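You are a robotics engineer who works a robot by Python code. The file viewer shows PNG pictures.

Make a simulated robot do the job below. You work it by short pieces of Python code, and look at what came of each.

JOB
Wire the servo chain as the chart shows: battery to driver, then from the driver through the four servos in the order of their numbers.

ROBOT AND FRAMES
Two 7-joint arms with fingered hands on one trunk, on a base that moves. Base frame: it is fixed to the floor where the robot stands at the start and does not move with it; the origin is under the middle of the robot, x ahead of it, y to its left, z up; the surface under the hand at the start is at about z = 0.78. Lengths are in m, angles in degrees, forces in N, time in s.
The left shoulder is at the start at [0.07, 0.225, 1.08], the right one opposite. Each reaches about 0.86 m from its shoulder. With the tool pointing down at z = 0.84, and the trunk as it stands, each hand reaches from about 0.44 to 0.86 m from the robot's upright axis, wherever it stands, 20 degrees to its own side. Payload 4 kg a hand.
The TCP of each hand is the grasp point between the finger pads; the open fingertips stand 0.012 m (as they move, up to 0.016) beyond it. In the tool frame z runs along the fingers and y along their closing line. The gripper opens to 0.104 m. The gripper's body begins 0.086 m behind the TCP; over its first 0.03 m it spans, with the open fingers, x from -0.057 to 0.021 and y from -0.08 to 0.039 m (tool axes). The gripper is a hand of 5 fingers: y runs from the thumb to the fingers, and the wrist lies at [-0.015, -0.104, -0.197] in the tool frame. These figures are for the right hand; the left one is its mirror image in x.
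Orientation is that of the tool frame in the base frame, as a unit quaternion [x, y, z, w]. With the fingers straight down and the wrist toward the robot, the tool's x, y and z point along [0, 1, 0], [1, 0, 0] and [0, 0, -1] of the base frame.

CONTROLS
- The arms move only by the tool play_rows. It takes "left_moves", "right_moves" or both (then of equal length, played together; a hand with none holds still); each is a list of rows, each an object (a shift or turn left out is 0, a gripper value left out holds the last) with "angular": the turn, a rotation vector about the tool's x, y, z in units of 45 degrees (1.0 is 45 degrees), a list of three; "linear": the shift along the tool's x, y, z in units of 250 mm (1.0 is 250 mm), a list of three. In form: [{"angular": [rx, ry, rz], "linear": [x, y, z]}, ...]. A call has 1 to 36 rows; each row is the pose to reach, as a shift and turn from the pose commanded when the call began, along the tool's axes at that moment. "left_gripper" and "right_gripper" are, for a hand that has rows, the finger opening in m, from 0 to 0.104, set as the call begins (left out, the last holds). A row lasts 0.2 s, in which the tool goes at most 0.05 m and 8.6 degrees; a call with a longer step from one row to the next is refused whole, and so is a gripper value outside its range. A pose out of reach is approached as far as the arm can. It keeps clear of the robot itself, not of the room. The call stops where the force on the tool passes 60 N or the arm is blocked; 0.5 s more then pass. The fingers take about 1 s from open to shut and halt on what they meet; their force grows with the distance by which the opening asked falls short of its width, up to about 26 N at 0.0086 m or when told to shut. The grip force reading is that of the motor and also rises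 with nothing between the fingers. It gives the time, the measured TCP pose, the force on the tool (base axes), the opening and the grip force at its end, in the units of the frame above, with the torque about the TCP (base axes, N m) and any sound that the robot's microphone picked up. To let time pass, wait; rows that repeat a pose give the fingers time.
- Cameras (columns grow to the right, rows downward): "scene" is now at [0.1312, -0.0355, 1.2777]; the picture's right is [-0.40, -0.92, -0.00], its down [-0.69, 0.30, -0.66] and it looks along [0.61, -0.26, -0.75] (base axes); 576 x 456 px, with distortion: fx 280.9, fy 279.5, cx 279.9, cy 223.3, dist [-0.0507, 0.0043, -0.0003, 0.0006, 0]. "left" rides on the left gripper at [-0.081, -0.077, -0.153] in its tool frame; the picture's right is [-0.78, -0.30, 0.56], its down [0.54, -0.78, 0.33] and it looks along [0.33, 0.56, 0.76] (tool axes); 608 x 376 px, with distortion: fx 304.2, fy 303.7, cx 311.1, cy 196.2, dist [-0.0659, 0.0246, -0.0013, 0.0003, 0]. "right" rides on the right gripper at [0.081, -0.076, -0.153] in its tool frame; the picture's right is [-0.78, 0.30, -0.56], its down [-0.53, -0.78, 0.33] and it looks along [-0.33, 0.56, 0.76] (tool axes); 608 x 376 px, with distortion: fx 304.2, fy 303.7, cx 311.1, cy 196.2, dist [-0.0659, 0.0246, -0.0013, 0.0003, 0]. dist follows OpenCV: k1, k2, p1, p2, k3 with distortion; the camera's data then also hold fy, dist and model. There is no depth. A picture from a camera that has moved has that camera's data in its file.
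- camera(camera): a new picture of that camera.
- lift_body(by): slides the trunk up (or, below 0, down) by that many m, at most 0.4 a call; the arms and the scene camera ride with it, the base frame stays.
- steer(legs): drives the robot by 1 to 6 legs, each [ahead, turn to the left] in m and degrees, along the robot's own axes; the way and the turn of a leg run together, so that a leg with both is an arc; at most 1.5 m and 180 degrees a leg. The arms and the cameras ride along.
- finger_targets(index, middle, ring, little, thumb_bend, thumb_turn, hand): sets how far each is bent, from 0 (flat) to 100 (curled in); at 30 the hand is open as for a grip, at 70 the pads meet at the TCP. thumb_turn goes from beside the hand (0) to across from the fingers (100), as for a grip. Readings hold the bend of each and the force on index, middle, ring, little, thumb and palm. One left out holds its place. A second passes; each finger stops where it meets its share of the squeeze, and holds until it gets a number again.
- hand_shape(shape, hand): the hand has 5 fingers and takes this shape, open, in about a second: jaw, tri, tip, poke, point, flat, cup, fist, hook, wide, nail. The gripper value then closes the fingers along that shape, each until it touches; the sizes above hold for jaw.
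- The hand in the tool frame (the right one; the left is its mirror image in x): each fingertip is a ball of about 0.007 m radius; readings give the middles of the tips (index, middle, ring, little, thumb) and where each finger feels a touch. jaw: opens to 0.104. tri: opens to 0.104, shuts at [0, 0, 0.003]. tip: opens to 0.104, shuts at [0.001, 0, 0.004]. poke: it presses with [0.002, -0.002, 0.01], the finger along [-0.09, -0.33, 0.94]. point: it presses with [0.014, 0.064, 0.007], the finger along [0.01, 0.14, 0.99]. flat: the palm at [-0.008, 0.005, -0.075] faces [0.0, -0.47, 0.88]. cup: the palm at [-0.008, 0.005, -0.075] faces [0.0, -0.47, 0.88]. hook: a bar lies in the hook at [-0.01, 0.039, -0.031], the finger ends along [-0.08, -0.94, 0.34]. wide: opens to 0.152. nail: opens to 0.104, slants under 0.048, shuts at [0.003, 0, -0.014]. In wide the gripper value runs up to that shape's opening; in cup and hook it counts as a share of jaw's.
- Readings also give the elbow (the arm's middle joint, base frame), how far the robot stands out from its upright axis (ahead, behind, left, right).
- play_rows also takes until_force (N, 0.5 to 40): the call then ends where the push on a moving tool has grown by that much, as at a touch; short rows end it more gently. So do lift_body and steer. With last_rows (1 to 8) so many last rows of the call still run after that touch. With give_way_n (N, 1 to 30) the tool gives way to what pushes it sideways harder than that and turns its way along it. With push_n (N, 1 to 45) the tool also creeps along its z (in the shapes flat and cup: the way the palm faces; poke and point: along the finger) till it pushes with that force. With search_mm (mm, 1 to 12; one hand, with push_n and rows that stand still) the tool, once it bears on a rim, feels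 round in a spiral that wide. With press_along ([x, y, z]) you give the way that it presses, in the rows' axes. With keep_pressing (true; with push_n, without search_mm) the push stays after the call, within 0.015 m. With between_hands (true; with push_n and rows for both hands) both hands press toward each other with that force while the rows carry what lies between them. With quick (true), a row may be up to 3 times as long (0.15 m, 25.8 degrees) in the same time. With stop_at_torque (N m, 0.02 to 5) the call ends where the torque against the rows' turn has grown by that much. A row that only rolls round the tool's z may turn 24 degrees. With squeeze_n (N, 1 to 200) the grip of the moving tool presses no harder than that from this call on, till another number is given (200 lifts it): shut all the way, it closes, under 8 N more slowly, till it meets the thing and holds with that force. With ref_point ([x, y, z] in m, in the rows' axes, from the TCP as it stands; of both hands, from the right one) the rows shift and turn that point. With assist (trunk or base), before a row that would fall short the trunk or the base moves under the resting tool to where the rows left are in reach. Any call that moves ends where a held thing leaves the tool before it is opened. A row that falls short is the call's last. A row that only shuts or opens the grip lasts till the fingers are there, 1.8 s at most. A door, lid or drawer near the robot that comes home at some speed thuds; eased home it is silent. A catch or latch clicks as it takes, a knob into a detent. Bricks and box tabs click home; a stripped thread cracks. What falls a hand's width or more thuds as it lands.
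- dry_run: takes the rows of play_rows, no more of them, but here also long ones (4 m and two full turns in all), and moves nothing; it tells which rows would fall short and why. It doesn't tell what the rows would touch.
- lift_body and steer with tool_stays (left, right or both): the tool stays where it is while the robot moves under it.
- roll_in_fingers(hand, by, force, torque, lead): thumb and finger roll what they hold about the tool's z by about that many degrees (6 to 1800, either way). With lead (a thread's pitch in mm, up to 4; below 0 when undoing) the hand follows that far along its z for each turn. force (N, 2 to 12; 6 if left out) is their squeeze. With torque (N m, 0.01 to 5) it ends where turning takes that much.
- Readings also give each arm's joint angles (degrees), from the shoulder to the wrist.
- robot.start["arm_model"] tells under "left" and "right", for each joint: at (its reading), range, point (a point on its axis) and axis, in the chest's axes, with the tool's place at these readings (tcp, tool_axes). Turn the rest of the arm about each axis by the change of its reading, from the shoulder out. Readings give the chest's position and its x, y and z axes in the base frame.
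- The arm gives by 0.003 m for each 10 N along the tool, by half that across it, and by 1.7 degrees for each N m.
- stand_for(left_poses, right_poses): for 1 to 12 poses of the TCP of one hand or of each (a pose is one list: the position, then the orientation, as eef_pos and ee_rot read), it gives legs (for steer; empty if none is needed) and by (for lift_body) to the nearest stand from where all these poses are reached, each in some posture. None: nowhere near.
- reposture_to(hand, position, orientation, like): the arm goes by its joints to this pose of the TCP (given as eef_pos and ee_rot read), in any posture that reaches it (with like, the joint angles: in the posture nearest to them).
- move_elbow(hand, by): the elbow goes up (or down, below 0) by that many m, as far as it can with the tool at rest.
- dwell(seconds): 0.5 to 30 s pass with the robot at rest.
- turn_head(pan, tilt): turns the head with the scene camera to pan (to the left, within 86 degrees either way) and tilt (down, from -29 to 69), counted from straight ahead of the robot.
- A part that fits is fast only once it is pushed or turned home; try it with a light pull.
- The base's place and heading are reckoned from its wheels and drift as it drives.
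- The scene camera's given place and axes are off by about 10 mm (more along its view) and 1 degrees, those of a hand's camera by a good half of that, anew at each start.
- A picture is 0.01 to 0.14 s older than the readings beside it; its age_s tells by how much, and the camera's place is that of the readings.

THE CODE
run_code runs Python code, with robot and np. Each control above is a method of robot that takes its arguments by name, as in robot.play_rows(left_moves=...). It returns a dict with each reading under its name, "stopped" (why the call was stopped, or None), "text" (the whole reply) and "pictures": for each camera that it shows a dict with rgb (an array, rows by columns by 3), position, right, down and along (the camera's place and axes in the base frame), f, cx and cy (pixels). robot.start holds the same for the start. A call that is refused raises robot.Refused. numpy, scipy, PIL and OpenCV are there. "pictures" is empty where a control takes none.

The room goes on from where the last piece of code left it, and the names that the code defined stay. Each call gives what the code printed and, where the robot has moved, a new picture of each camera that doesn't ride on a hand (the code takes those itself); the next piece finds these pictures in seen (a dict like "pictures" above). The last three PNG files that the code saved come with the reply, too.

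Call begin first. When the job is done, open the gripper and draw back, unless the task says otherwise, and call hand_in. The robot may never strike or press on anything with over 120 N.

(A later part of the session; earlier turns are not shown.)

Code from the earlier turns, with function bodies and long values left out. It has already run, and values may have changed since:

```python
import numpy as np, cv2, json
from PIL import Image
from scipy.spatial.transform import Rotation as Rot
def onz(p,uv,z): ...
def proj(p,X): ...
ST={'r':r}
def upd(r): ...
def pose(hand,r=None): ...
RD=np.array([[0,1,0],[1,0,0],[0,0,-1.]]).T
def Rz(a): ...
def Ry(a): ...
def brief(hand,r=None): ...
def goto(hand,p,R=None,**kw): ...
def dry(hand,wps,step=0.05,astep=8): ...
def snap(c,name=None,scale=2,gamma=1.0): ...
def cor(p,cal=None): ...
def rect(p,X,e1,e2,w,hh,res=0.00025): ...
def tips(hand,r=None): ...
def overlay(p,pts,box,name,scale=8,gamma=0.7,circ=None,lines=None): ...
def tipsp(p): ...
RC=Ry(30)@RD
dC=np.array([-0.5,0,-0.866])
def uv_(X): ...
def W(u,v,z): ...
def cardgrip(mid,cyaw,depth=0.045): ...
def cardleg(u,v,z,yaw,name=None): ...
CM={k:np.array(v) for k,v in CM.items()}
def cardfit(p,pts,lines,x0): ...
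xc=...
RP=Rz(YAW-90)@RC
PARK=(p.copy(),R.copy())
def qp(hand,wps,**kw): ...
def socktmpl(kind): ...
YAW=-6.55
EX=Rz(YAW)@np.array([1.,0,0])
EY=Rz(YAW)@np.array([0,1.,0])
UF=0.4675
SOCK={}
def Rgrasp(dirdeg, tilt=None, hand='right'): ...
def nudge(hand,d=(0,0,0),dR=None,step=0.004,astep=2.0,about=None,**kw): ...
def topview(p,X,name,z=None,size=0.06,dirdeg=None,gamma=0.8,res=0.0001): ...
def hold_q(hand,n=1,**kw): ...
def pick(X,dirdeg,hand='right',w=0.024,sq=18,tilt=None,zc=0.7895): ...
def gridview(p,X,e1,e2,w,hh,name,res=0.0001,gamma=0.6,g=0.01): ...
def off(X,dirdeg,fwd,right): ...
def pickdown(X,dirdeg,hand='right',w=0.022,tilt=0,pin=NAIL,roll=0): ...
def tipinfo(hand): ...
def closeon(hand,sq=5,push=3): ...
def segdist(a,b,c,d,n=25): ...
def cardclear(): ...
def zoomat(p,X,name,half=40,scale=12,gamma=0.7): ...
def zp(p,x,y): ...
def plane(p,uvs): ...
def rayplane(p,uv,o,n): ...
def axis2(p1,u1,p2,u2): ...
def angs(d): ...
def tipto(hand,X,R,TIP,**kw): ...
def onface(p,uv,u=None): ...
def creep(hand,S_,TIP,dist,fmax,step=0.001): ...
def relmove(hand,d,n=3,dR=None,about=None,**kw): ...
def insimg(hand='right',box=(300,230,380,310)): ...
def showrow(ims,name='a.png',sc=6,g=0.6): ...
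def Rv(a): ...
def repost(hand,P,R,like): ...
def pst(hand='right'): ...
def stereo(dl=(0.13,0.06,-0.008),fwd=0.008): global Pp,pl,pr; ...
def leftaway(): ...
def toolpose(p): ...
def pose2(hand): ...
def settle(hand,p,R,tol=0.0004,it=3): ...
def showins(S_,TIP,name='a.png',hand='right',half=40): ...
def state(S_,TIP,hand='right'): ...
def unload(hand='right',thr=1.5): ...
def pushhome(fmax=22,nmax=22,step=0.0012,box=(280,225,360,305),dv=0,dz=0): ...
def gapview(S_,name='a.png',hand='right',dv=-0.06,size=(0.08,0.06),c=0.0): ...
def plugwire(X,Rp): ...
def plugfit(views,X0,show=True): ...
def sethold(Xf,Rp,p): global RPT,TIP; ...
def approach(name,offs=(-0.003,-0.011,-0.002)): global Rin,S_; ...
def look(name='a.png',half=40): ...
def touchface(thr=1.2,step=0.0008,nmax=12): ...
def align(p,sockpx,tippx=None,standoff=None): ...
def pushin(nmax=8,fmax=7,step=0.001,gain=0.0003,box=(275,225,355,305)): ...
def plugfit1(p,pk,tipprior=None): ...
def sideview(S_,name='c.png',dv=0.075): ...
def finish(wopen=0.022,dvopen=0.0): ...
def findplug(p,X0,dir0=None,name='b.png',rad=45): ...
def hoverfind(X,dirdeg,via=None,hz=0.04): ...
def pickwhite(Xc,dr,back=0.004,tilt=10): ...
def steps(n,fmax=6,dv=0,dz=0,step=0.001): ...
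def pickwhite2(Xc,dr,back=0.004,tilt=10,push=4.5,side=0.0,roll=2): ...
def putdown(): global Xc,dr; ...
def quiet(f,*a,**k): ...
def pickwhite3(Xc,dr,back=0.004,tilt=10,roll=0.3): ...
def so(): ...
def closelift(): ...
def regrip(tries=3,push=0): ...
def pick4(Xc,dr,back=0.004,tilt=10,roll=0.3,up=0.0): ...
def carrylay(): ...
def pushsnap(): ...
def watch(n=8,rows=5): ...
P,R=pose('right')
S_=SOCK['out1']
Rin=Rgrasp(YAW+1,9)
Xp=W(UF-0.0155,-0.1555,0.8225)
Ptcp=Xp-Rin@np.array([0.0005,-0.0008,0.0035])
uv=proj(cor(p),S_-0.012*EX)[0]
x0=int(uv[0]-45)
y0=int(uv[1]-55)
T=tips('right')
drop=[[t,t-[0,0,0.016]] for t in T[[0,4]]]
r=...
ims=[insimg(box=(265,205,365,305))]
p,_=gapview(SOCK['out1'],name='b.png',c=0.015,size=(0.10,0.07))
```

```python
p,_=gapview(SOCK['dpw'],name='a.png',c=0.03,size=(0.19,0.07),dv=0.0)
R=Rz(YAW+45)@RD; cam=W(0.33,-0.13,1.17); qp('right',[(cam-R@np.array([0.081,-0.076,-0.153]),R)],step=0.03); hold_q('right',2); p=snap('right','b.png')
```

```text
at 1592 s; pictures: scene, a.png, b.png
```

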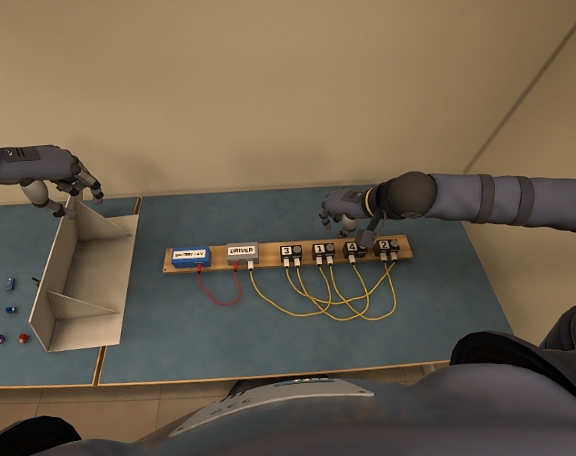

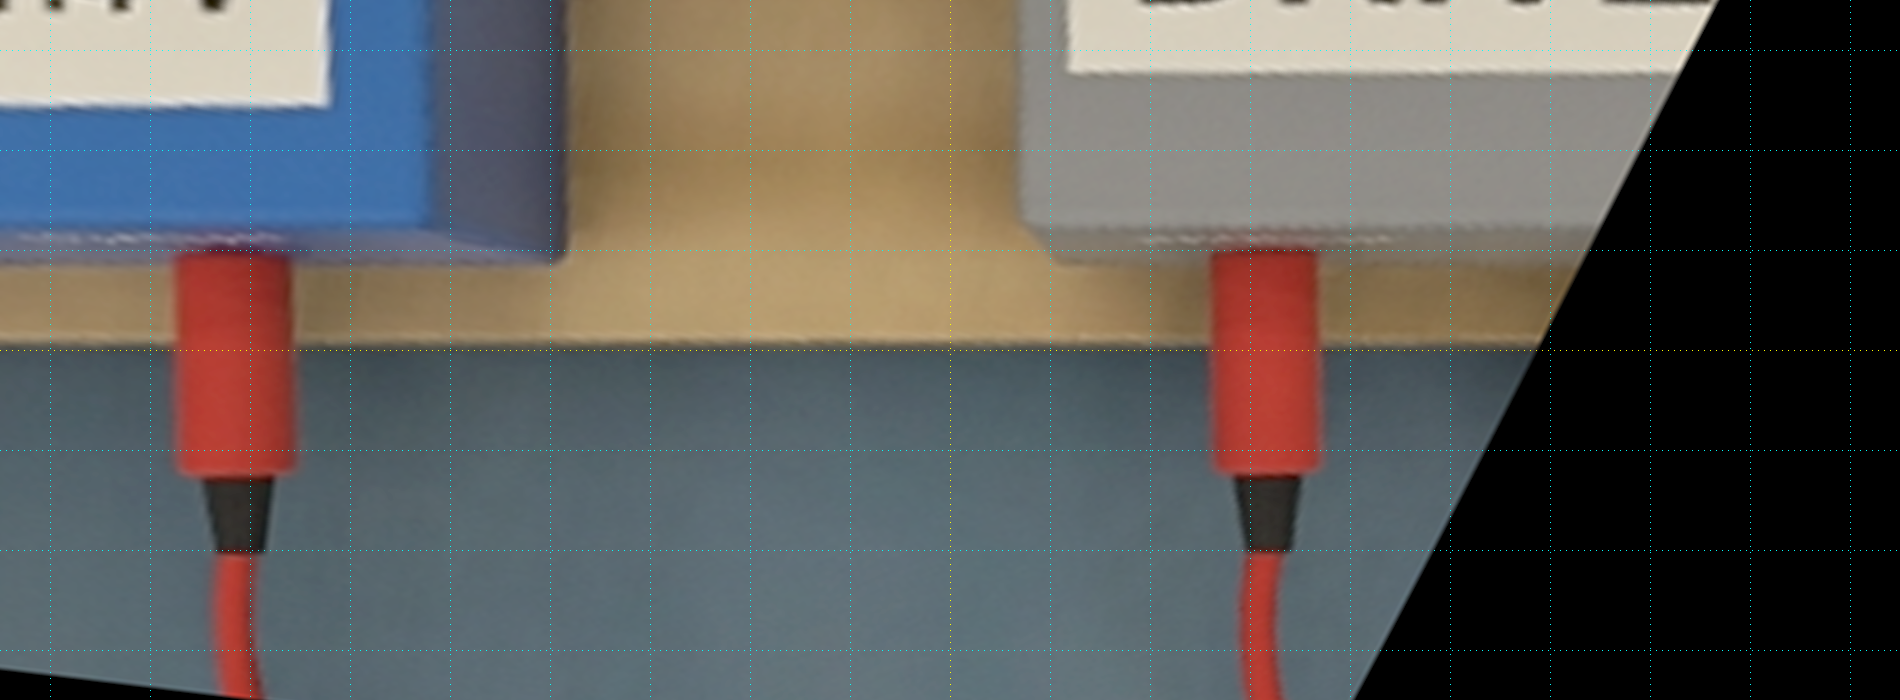

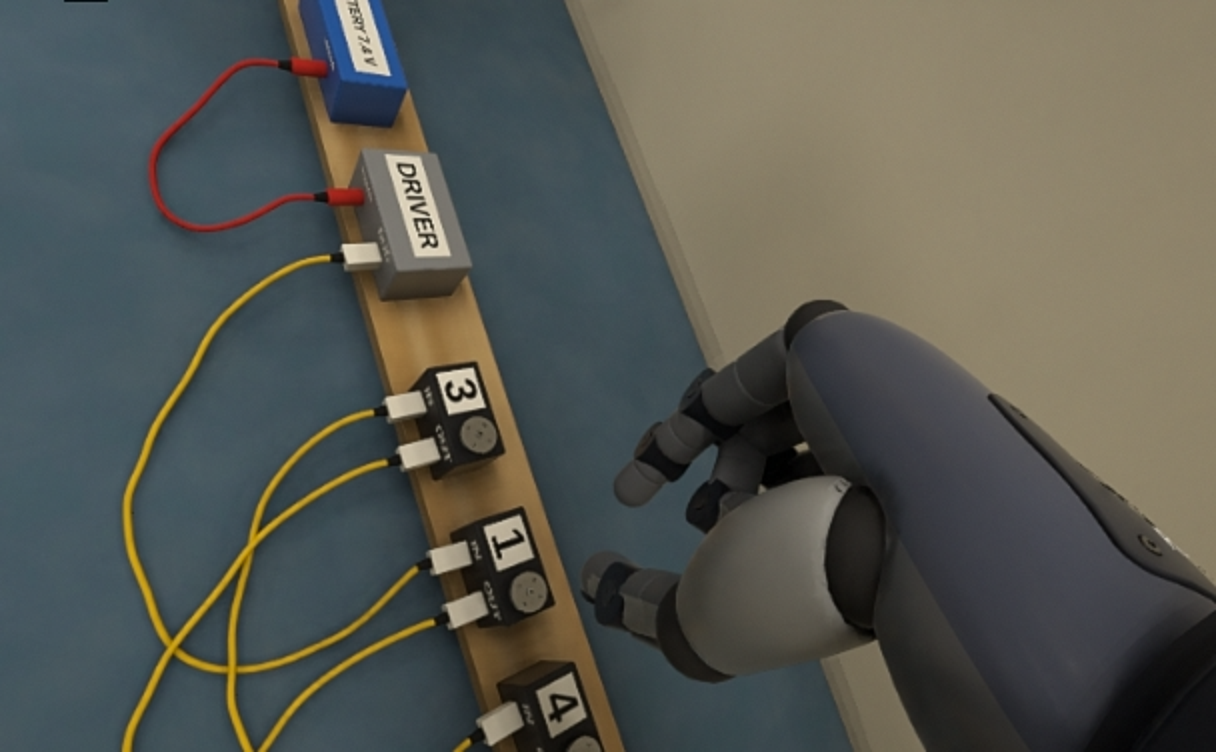

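```python
def layout(name='a.png',cams=((0.30,-0.30,1.25),),foot=None):
    R=Rz(YAW+45)@RD
    cam=W(*cams[0]); qp('right',[(cam-R@np.array([0.081,-0.076,-0.153]),R)],step=0.03); hold_q('right',2); p=snap('right','b.png')
    res=0.0005; X=W(0.35,-0.06,0.784); im=rect(cor(p),X,-EY,-EX,0.70,0.40,res); im=(255*(im/255.)**0.8).astype(np.uint8).copy()
    def px(Q): d=np.array(Q)-X; return (int(700-(d@EY)/res),int(400-(d@EX)/res))
    for (c,yaw,col) in foot:
        pts=[np.r_[c,0.784]+Rz(yaw)@np.array([a*0.0965,b*0.209,0]) for a,b in((1,1),(1,-1),(-1,-1),(-1,1))]
        cv2.polylines(im,[np.array([px(q) for q in pts])],True,col,1)
    Image.fromarray(im).save(name); return p
p=layout(foot=[((0.3005,-0.0975),0,(255,0,0)),((0.2855,-0.0975),-3.5,(0,255,0))]); so()
```

```text
stands out [0.519, 0.27, 0.614, 0.618] elbow [ 0.0914 -0.5472  1.3703]
at 1595 s; pictures: scene, b.png, a.png
```

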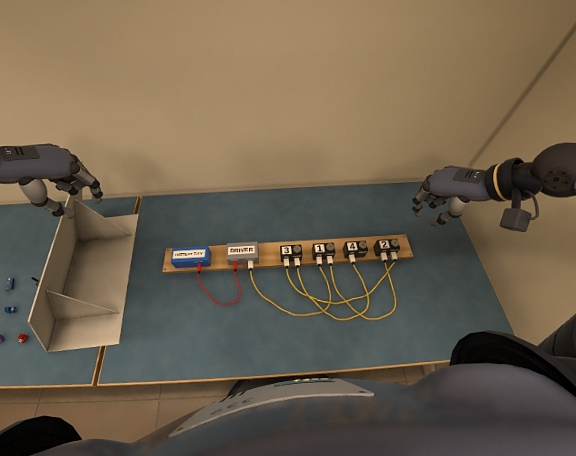

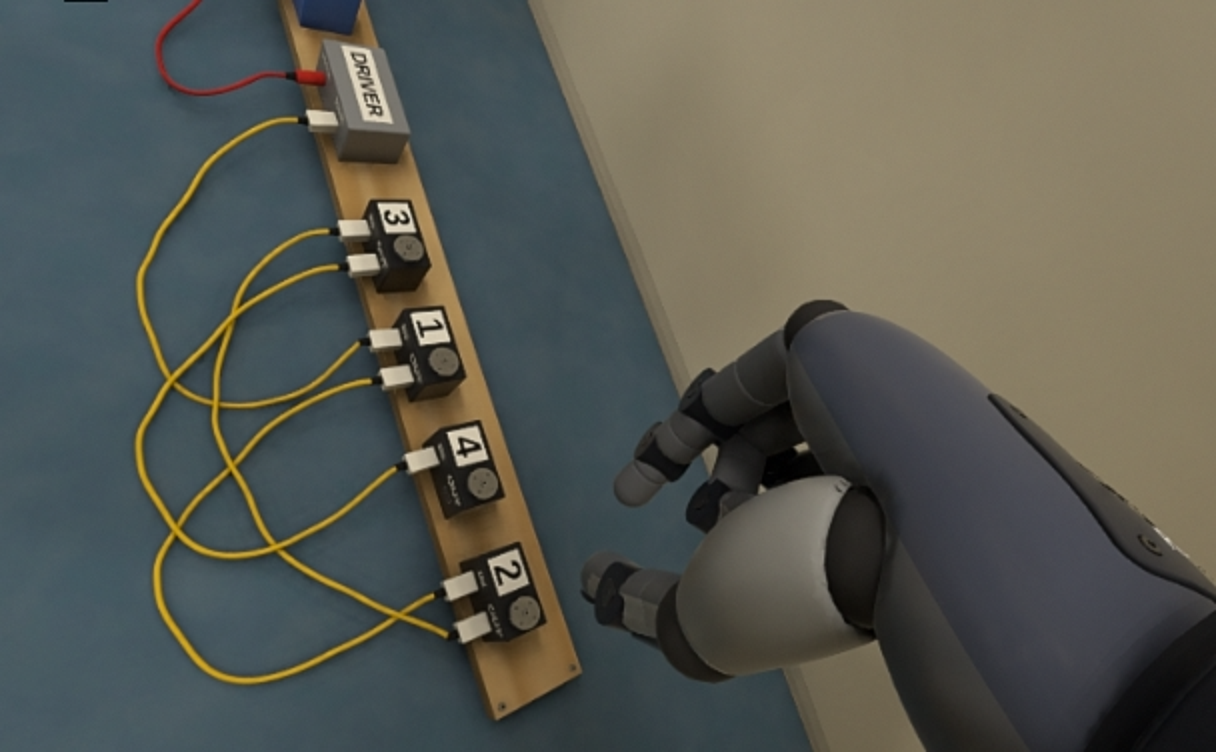

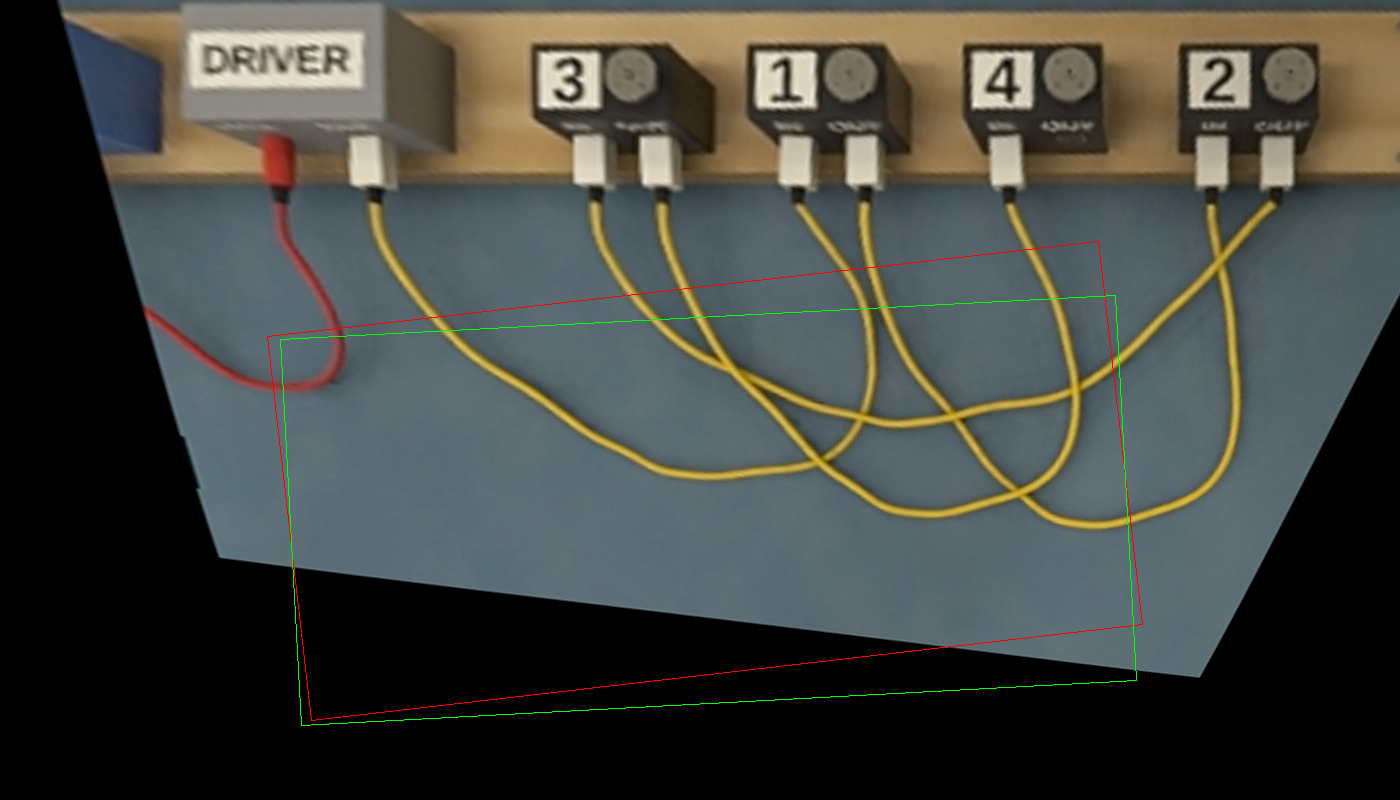

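```python
qp('right',[(W(0.50,-0.50,1.10),Rz(YAW+40)@RD)]); brief('right'); so()
print(PARK)
r=upd(robot.hand_shape(shape='jaw',hand='left'))
Pk=np.array(PARK[0]); pre=Pk-0.085*RP[:,2]
r=dry('left',[(pre+[0,0,0.05],RP),(pre,RP),(Pk,RP)])
if 'every row' in r['text']:
    qp('left',[(pre+[0,0,0.05],RP),(pre,RP)],grip=0.05,step=0.015); hold_q('left',3); brief('left')
    p=snap('left','a.png')
```

```text
right t 1596.7 pos [0.438, -0.5556, 1.1018] rot [0.476, 0.88, 0.001, 0.001] F [0.0, -0.4, -1.1] T [-0.03, -0.01, 0.01] w 0.0163 gf 0.1 ff [0.0, 0.0, 0.1, 0.0, 0.0, 0.0] q [74.9, 95.1, -86.8, 86.0, 122.9, -53.3, -55.7] elb [0.0612, -0.5541, 1.3597] chest 1.3569 stopped None
stands out [0.519, 0.27, 0.615, 0.684] elbow [ 0.124  -0.5435  1.3597]
(array([0.5211, 0.4457, 1.009 ]), array([[ 0.9936, -0.0987,  0.0556],
       [-0.1133, -0.8588,  0.4997],
       [-0.0016, -0.5028, -0.8644]]))
every row is in reach
left fingertips at the last pose, as now bent (base frame): [[0.509, 0.401, 0.978], [0.526, 0.4, 0.978], [0.543, 0.4, 0.981], [0.558, 0.387, 0.997], [0.526, 0.497, 1.036]]
left t 1601.6 pos [0.5156, 0.4037, 1.0826] rot [0.964, -0.05, 0.016, -0.26] F [0.0, 0.3, -0.5] T [-0.02, 0.02, -0.02] w 0.05 gf 0.1 ff [0.0, 0.0, 0.0, 0.0, 0.1, 0.1] q [106.9, 58.4, -123.6, 87.1, 107.0, -69.3, -73.8] elb [0.2533, 0.4943, 1.4023] chest 1.3568 stopped None
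at 1602 s; pictures: scene, a.png
```

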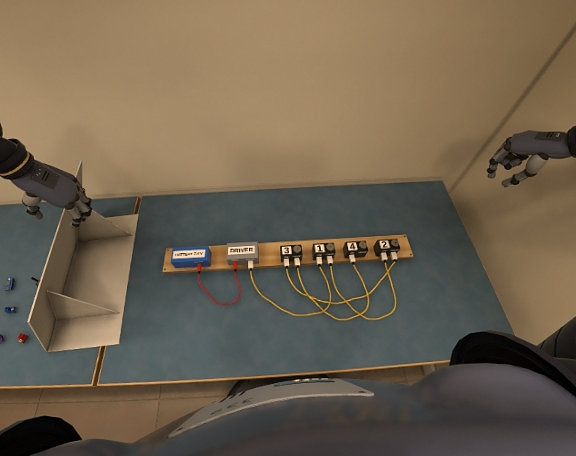

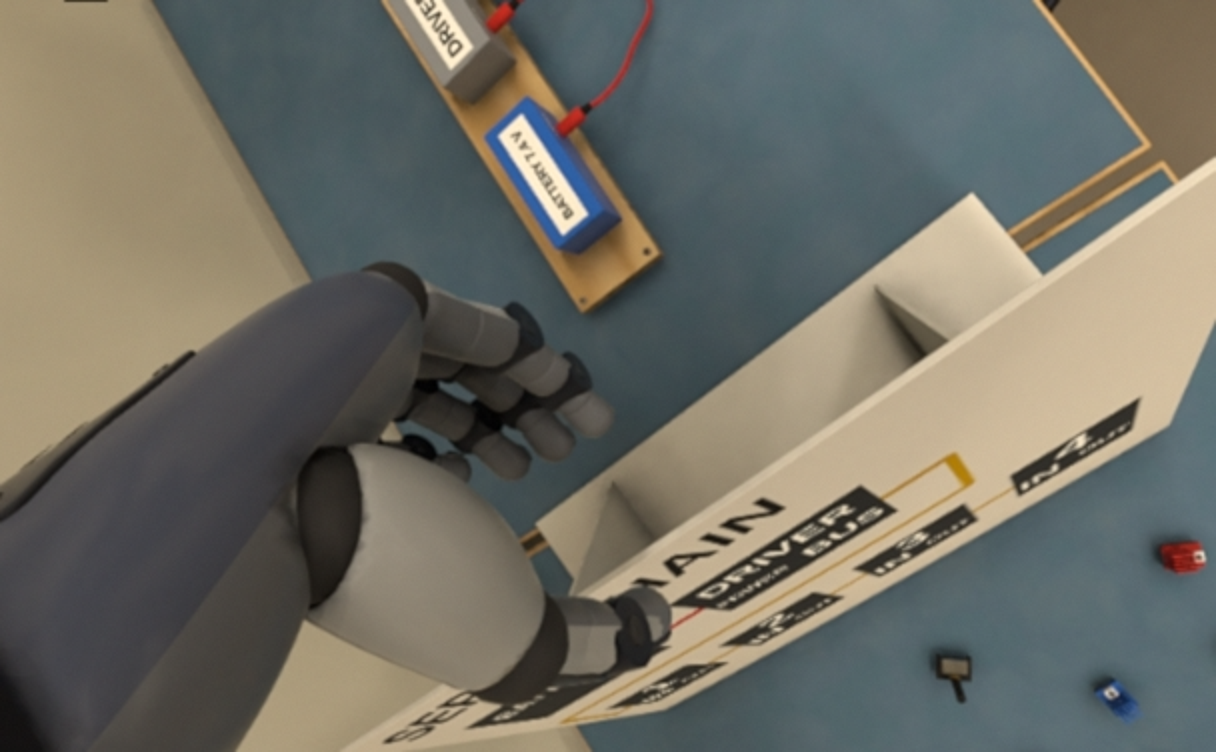

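```python
q=cor(p); c1=onz(q,h_:=(972/2-0.25,193/2-0.25),0.785); c2=onz(q,(537/2-0.25,526/2-0.25),0.785)
print(uv_(c1),uv_(c2),np.linalg.norm(c1-c2)); mid=(c1+c2)/2; d=c2-c1; cy=np.degrees(np.arctan2(d[1],d[0]))-90; print('cyaw',cy)
G,RG,dG=cardgrip(mid,cy); print(G,Pk,(RP.T@(G-Pk)*1000).round(1)); print(dC)
print({k:v for k,v in CM.items()})
top=[mid+Rz(cy)@np.array([0.3547-0.3965,s*0.209,0])+[0,0,1.0473-0.785] for s in(-1,1)]
overlay(p,[c1,c2],(0,0,608,376),'a.png',2,0.9,lines=[[top[0]+(top[1]-top[0])*t for t in np.linspace(0.1,0.9,20)]]);
```

```text
[0.2643 0.4269 0.785 ] [0.6816 0.4599 0.785 ] 0.4186217627603248
cyaw -92.03074189783665
[0.5227 0.4504 1.0081] [0.5211 0.4457 1.009 ] [ 1.1 -3.7  3.2]
[-0.5    0.    -0.866]
{'BR': array([ 0.   , -0.209,  0.002]), 'FR': array([-0.192, -0.209,  0.004]), 'SR': array([-0.011, -0.127,  0.003]), 'BL': array([0.   , 0.209, 0.002]), 'FL': array([-0.192,  0.209,  0.004]), 'TR': array([-0.042, -0.209,  0.265]), 'TL': array([-0.042,  0.209,  0.265]), 'SL': array([-0.011,  0.127,  0.003])}
at 1602 s; pictures: a.png
```

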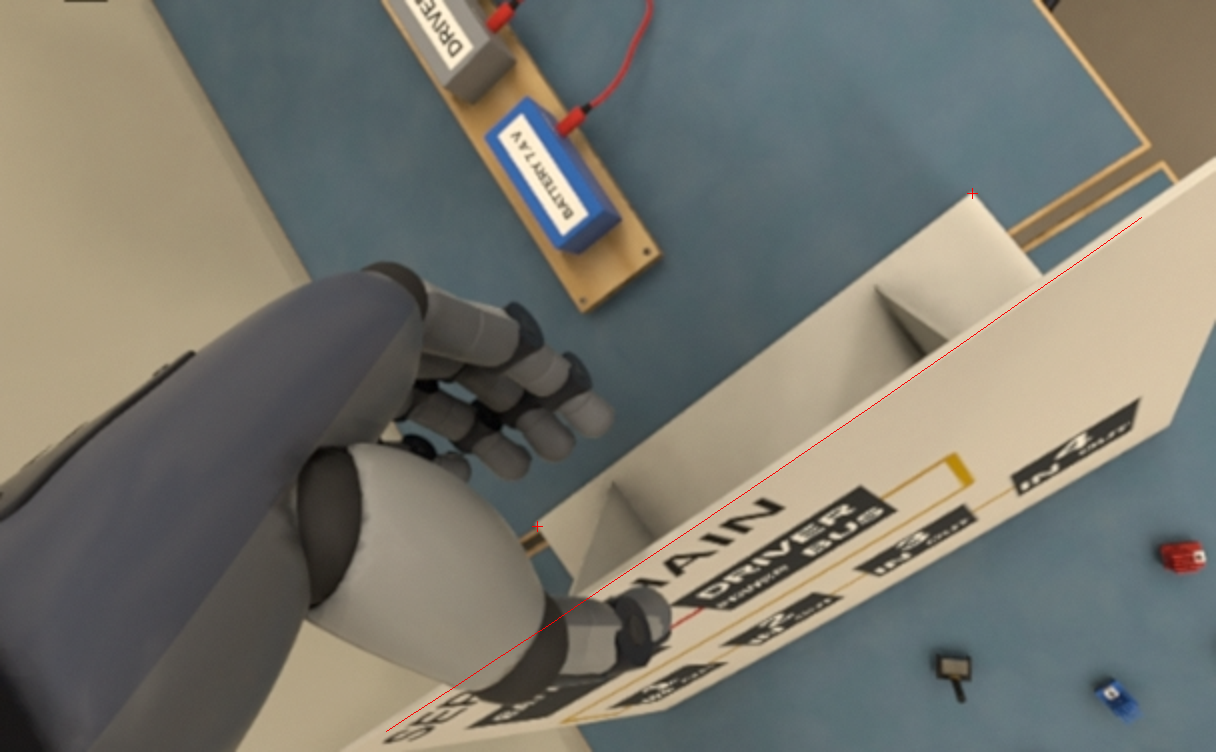

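```python
G2=G+0.002*RG[:,1]
qp('left',[(G2-0.075*RG[:,2],RG)],step=0.01)
r=quiet(goto,'left',G2,RG,step=0.005,until_force=3); print(r['stopped']); settle('left',G2,RG)
hold_q('left',10,left_gripper=0.0,squeeze_n=12); hold_q('left',4); brief('left'); print(ST['r']['left_mean force'],ST['r']['left_touch'])
ref2=snap('left','a.png')
```

```text
None
left t 1613.7 pos [0.5225, 0.4491, 1.0084] rot [0.965, -0.017, 0.003, -0.261] F [0.7, 0.7, -0.4] T [-0.01, 0.03, -0.06] w 0.0 gf 12.5 ff [7.8, 0.6, 3.7, 1.0, 12.3, 0.1] q [96.1, 56.9, -124.0, 75.8, 108.8, -61.9, -80.4] elb [0.2641, 0.4913, 1.3675] chest 1.3574 stopped None
[-0.04, 0.1, 0.14] [[-0.0075, -0.0014, 0.0035], [0.0117, -0.0021, 0.0022], [0.0285, -0.0011, 0.0012], [0.0424, -0.0035, -0.0114], [0.0, -0.0054, 0.0029]]
at 1614 s; pictures: scene, a.png
```

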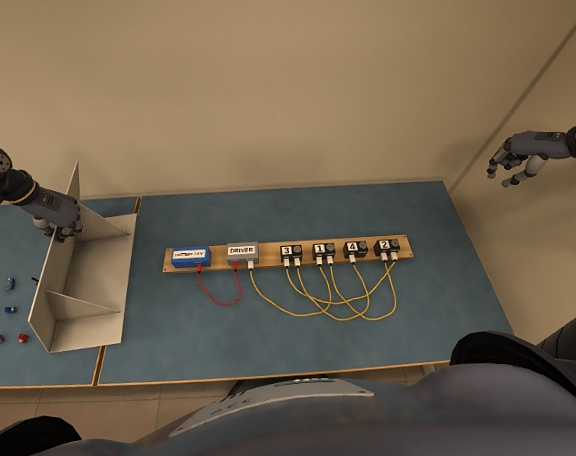

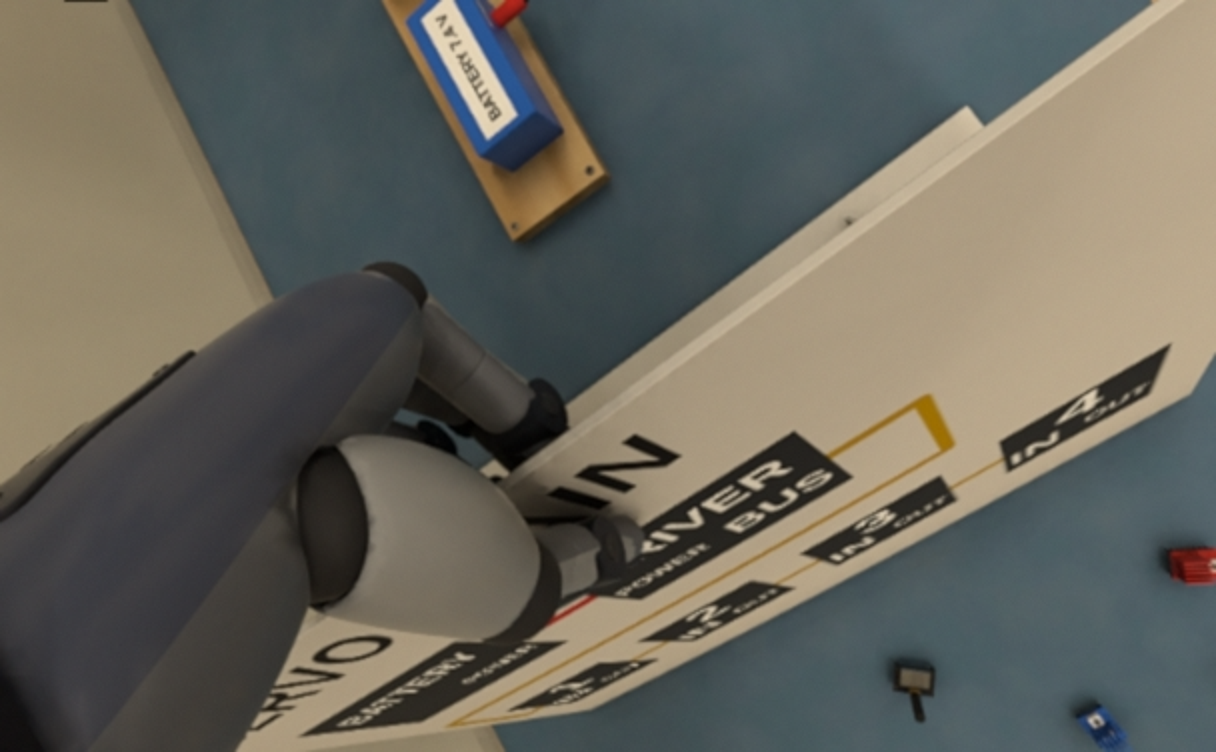

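```python
fr=-Rz(cy)[:,0]   # toward the stand's front
for a,z in((0.015,1.017),(0.030,1.024),(0.042,1.030),(0.042,1.040)):
    r=quiet(goto,'left',np.r_[(G2+a*fr)[:2],z],RG,step=0.002,until_force=6); r=hold_q('left',3)
    print(uv_(pose('left')[0]),r['left_mean force'],r['left_finger forces'],r['left_torque'])
hold_q('left',6); ref2=snap('left','a.png'); print(ST['r']['left_touch'])
```

```text
[0.4683 0.5207 1.0162] [-0.07, -0.08, -2.33] [9.2, 0.3, 3.8, 0.0, 12.2, 0.1] [-0.05, 0.09, -0.05]
[0.4647 0.5343 1.0231] [-0.12, 0.19, -2.65] [9.9, 0.2, 3.1, 0.0, 12.3, 0.0] [-0.07, 0.05, 0.02]
[0.4645 0.5474 1.03  ] [-0.22, -0.11, -2.8] [9.9, 0.2, 3.0, 0.0, 12.2, 0.1] [-0.05, -0.02, -0.01]
[0.4645 0.5463 1.04  ] [0.27, 0.1, -2.55] [10.3, 0.2, 3.1, 0.0, 12.7, 0.0] [-0.06, 0.01, 0.0]
[[-0.0072, -0.0012, 0.0048], None, [0.0266, -0.004, 0.0005], None, [0.0001, -0.0049, 0.0019]]
at 1626 s; pictures: scene, a.png
```

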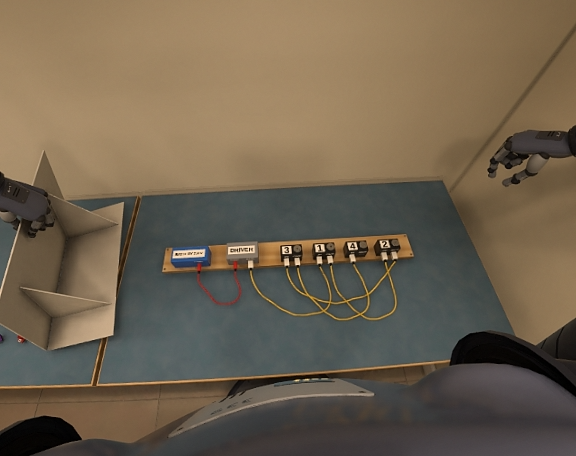

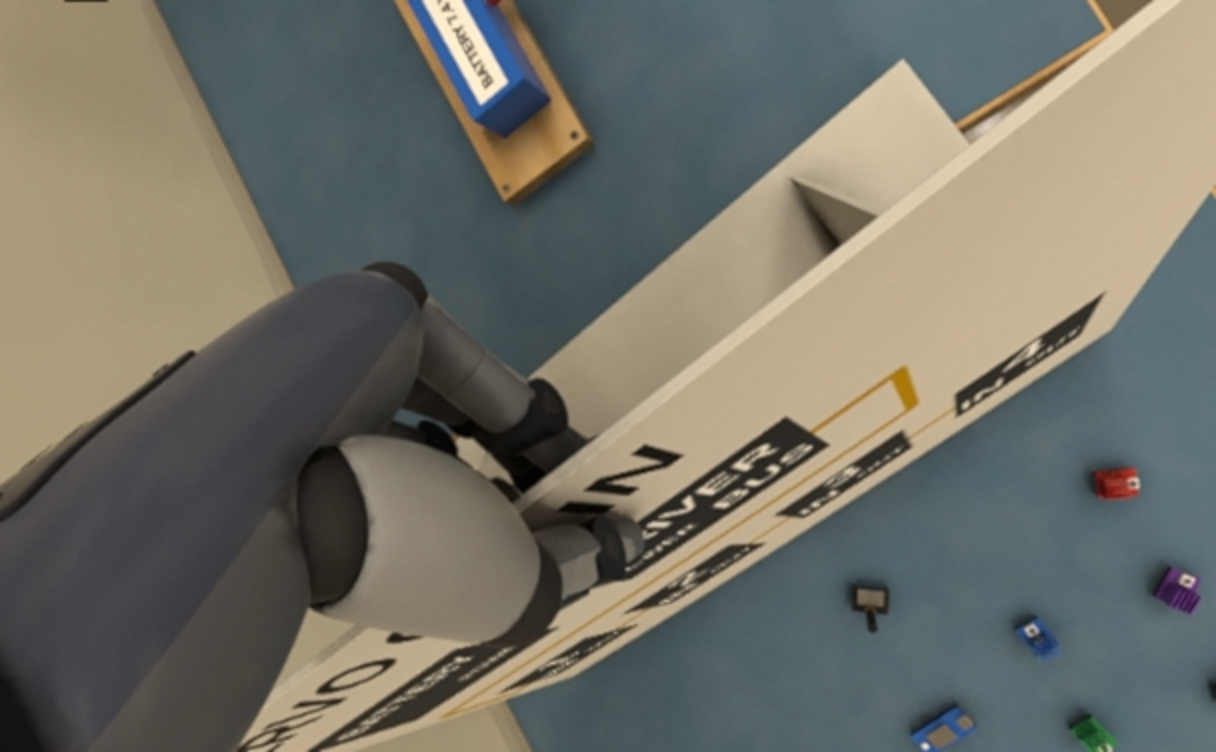

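```python
x0=np.r_[mid[:2],0.82,Rot.from_matrix(Rz(cy)@Ry(-10)).as_rotvec()]
xc=cardfit(ref2,dict(BR=(903,60),FR=(1112,328),FL=(575,678),SR=(792,180)),{('TR','TL'):[(1100,58),(900,208),(700,362),(560,470)]},x0)
P,R=pose('left'); Rc=Rot.from_rotvec(xc[3:]).as_matrix()
CT={k:R.T@(Rc@v+xc[:3]-P) for k,v in CM.items()}
def cardat(u,v,z,yaw):
    R=Rz(YAW+yaw)@RC; return {k:uv_(W(u,v,z)+R@CT[k]).round(3) for k in('BR','BL','FR','FL')}
for leg in [(0.465,0.545,1.04,-85.5),(0.42,0.48,1.04,-70),(0.36,0.425,1.04,-45),(0.315,0.415,1.04,-20),(0.30,0.39,1.04,0),(0.30,0.18,1.04,0),(0.295,-0.06,1.04,2)]:
    print(leg,{k:v.tolist() for k,v in cardat(*leg).items()})
```

```text
Traceback (most recent call last):
  File "code207", line 2, in <module>
    xc=cardfit(ref2,dict(BR=(903,60),FR=(1112,328),FL=(575,678),SR=(792,180)),{('TR','TL'):[(1100,58),(900,208),(700,362),(560,470)]},x0)
  File "code32", line 15, in cardfit
    s=least_squares(f,x0,x_scale=0.01); print('res',s.fun.round(1))
  File "code32", line 8, in f
    res=[proj(q,T(x,CM[k]))[0]-np.array(h(*uv)) for k,uv in pts.items()]
                                        ~^^^^^
TypeError: 'bool' object is not callable
at 1626 s; pictures: none, as the robot has not moved
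```

```python
h=lambda a,b:(a/2-0.25,b/2-0.25)
xc=cardfit(ref2,dict(BR=(903,60),FR=(1112,328),FL=(575,678),SR=(792,180)),{('TR','TL'):[(1100,58),(900,208),(700,362),(560,470)]},x0)
P,R=pose('left'); Rc=Rot.from_rotvec(xc[3:]).as_matrix()
CT={k:R.T@(Rc@v+xc[:3]-P) for k,v in CM.items()}
def cardat(u,v,z,yaw):
    R=Rz(YAW+yaw)@RC; return {k:uv_(W(u,v,z)+R@CT[k]).round(3) for k in('BR','BL','FR','FL')}
for leg in [(0.465,0.545,1.04,-85.5),(0.42,0.48,1.04,-70),(0.36,0.425,1.04,-45),(0.315,0.415,1.04,-20),(0.30,0.39,1.04,0),(0.30,0.18,1.04,0),(0.295,-0.06,1.04,2)]:
    print(leg,{k:v.tolist() for k,v in cardat(*leg).items()})
```

```text
res [-0.1  0.6 -0.9  1.6 -0.2 -1.4  1.4 -1.4 -2.1 -0.2  0.6  0.9  1.9]
euler zyx [-88.454   -9.3934   1.6436]
BR [0.2788 0.4242 0.8268]
FR [0.252  0.612  0.7974]
BL [0.6922 0.485  0.8386]
FL [0.6654 0.6728 0.8092]
TR [0.2595 0.5066 1.0793]
TL [0.6729 0.5674 1.0911]
tcp in card [-0.0586 -0.0016  0.222 ] depth 0.04557256678557135
(0.465, 0.545, 1.04, -85.5) {'BR': [0.281, 0.422, 0.826], 'BL': [0.694, 0.483, 0.84], 'FR': [0.254, 0.61, 0.796], 'FL': [0.667, 0.671, 0.81]}
(0.42, 0.48, 1.04, -70) {'BR': [0.275, 0.312, 0.826], 'BL': [0.657, 0.481, 0.84], 'FR': [0.199, 0.486, 0.796], 'FL': [0.581, 0.655, 0.81]}
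(0.36, 0.425, 1.04, -45) {'BR': [0.3, 0.212, 0.826], 'BL': [0.574, 0.526, 0.84], 'FR': [0.157, 0.337, 0.796], 'FL': [0.432, 0.652, 0.81]}
(0.315, 0.415, 1.04, -20) {'BR': [0.35, 0.196, 0.826], 'BL': [0.466, 0.598, 0.84], 'FR': [0.169, 0.25, 0.796], 'FL': [0.285, 0.651, 0.81]}
(0.3, 0.39, 1.04, 0) {'BR': [0.408, 0.196, 0.826], 'BL': [0.38, 0.613, 0.84], 'FR': [0.219, 0.185, 0.796], 'FL': [0.191, 0.601, 0.81]}
(0.3, 0.18, 1.04, 0) {'BR': [0.408, -0.014, 0.826], 'BL': [0.38, 0.403, 0.84], 'FR': [0.219, -0.025, 0.796], 'FL': [0.191, 0.391, 0.81]}
(0.295, -0.06, 1.04, 2) {'BR': [0.41, -0.25, 0.826], 'BL': [0.367, 0.166, 0.84], 'FR': [0.221, -0.268, 0.796], 'FL': [0.178, 0.148, 0.81]}
at 1626 s; pictures: none, as the robot has not moved
```

```python
ok=True
for leg in [(0.455,0.52,1.04,-83),(0.42,0.48,1.04,-70),(0.36,0.43,1.04,-47),(0.315,0.415,1.04,-23),(0.297,0.39,1.04,-3)]:
    if ok: ok=cardleg(*leg)
print(ok); snap('left','a.png');
```

```text
>> left joints allow a turn about the tool's z of: [120.0, -220.0]
[0.4549 0.5219 1.0404] [0.0, 0.6, -2.2] [10.4, 0.2, 2.9, 0.0, 12.7, 0.1] [[-0.6, 0.0], [0.5, -0.3], [1.2, -0.8]] None
>> left joints allow a turn about the tool's z of: [140.0, -190.0]
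[0.4205 0.48   1.0401] [-0.2, -0.9, -2.5] [10.6, 0.4, 2.6, 0.1, 12.6, 0.0] [[-0.8, 1.3], [0.6, 0.4], [1.8, 0.2]] None
>> left joints allow a turn about the tool's z of: [160.0, -170.0]
[0.3588 0.4287 1.0405] [0.3, 0.4, -2.2] [10.0, 0.8, 2.3, 0.0, 12.2, 0.1] [[0.2, 0.2], [0.4, 1.0], [1.2, 2.0]] None
>> left joints allow a turn about the tool's z of: [180.0, -150.0]
[0.3154 0.4165 1.0407] [0.6, 0.8, -3.0] [9.4, 2.3, 1.2, 0.0, 12.0, 0.0] [[-1.0, 2.6], [2.0, 0.8], [5.5, 1.6]] None
>> left joints allow a turn about the tool's z of: [200.0, -140.0]
[0.2973 0.3894 1.0385] [0.7, -0.7, -2.5] [9.5, 2.6, 1.1, 0.0, 12.4, 0.0] [[0.4, 1.8], [0.9, 0.6], [2.6, 1.4]] None
True
at 1641 s; pictures: scene, a.png
```

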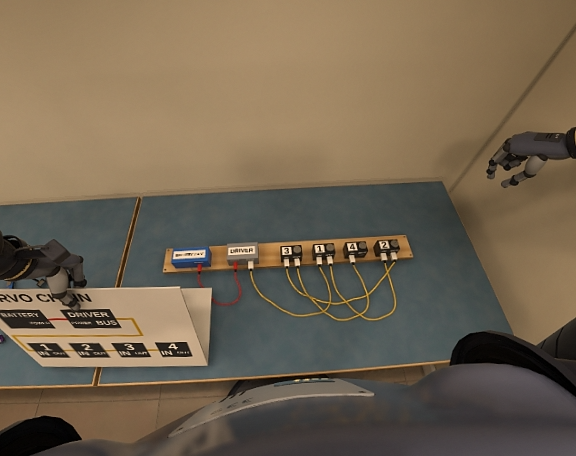

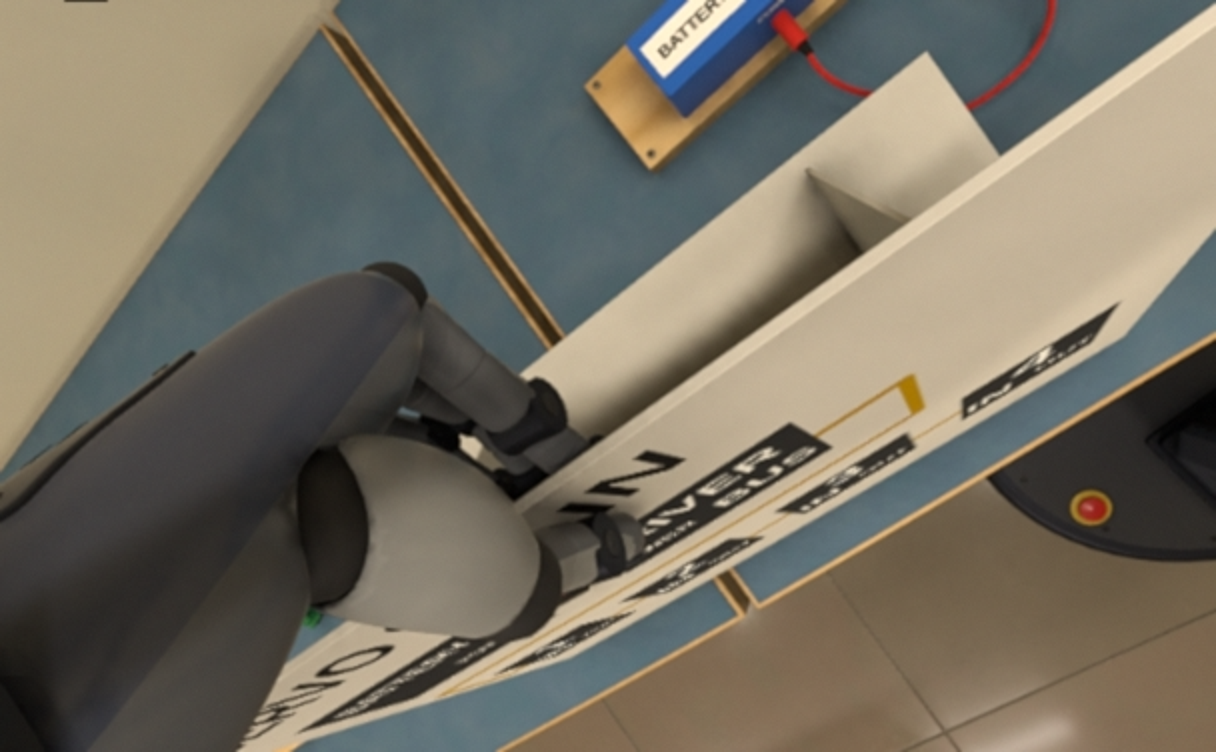

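```python
p=snap('left'); P,R=pose('left')
x0=np.r_[P+R@((CT['BR']+CT['BL'])/2),Rot.from_matrix(Rz(YAW)@Ry(-10)).as_rotvec()]
xc=cardfit(p,dict(BR=(926,52),FR=(1120,340),SR=(807,170)),{('TR','TL'):[(1100,92),(900,230),(700,372),(560,472)],('FR','FL'):[(900,482),(700,598),(600,655)]},x0)
Rc=Rot.from_rotvec(xc[3:]).as_matrix(); CT={k:R.T@(Rc@v+xc[:3]-P) for k,v in CM.items()}
print('edge',[uv_(onz(cor(p),h(*a),0.782)) for a in((765,606),(1000,466),(1200,345))])
for leg in [(0.297,0.18,1.04,-3),(0.297,-0.06,1.04,-1),(0.297,-0.06,1.04,1)]:
    print(leg,{k:v.tolist() for k,v in cardat(*leg).items()})
dry('left',[(W(0.297,0.18,1.04),Rz(YAW-3)@RC),(W(0.297,-0.06,1.04),Rz(YAW)@RC),(W(0.34,-0.06,1.008),Rz(YAW)@RC)]);
```

```text
res [-0.6  1.7  1.2  0.4  1.   0.  -1.5  0.1  0.4  0.1 -2.1 -1.2 -1.   2.6]
euler zyx [-8.5828 -9.5866  3.24  ]
BR [0.3906 0.1819 0.8312]
FR [0.201  0.1885 0.8012]
BL [0.4014 0.5991 0.8545]
FL [0.2119 0.6057 0.8245]
TR [0.3049 0.17   1.0831]
TL [0.3158 0.5872 1.1064]
tcp in card [-0.0646  0.0072  0.2113] depth 0.05784759852966298
edge [array([0.1697, 0.4587, 0.782 ]), array([0.1709, 0.278 , 0.782 ]), array([0.1715, 0.1545, 0.782 ])]
(0.297, 0.18, 1.04, -3) {'BR': [0.391, -0.027, 0.833], 'BL': [0.402, 0.39, 0.857], 'FR': [0.202, -0.021, 0.802], 'FL': [0.212, 0.396, 0.826]}
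(0.297, -0.06, 1.04, -1) {'BR': [0.399, -0.264, 0.833], 'BL': [0.394, 0.154, 0.857], 'FR': [0.209, -0.264, 0.802], 'FL': [0.205, 0.153, 0.826]}
(0.297, -0.06, 1.04, 1) {'BR': [0.406, -0.26, 0.833], 'BL': [0.387, 0.157, 0.857], 'FR': [0.216, -0.267, 0.802], 'FL': [0.197, 0.15, 0.826]}
every row is in reach
left fingertips at the last pose, as now bent (base frame): [[0.333, -0.105, 1.003], [0.336, -0.088, 1.005], [0.338, -0.072, 1.007], [0.345, -0.058, 1.018], [0.322, -0.099, 1.01]]
at 1641 s; pictures: scene
```

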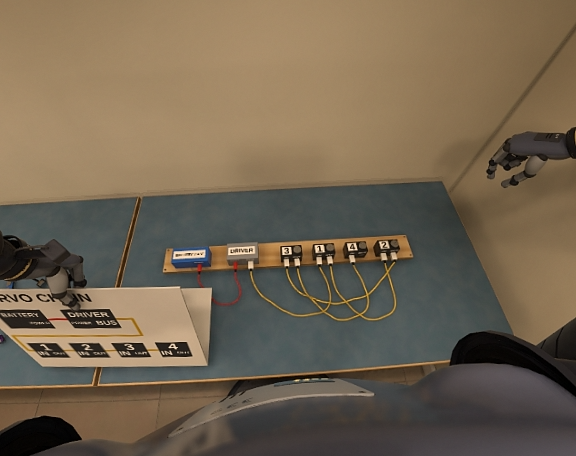

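```python
ok=True
for leg in [(0.297,0.24,1.04,-2),(0.297,0.09,1.04,-1),(0.297,-0.058,1.04,0)]:
    if ok: ok=cardleg(*leg)
print(ok); hold_q('left',4); pL=snap('left','a.png'); pR=snap('right','b.png')
```

```text
>> left joints allow a turn about the tool's z of: [230.0, -120.0]
[0.2976 0.2416 1.0397] [-0.1, 0.0, -2.5] [9.5, 2.8, 0.9, 0.1, 12.3, 0.0] [[0.5, 1.8], [0.6, 0.2], [2.1, 0.4]] None
>> left joints allow a turn about the tool's z of: [240.0, -130.0]
[0.2965 0.0884 1.0399] [-0.1, 1.0, -3.2] [9.3, 2.9, 1.0, 0.1, 11.9, 0.1] [[-0.0, 2.0], [0.7, -0.6], [2.3, -1.1]] None
>> left joints allow a turn about the tool's z of: [220.0, -90.0]
[ 0.296  -0.0579  1.0414] [1.0, 0.2, -2.6] [8.8, 3.9, 0.6, 0.0, 12.4, 0.0] [[-0.2, 2.1], [1.4, 0.2], [4.2, 0.3]] None
True
at 1663 s; pictures: scene, a.png, b.png
```

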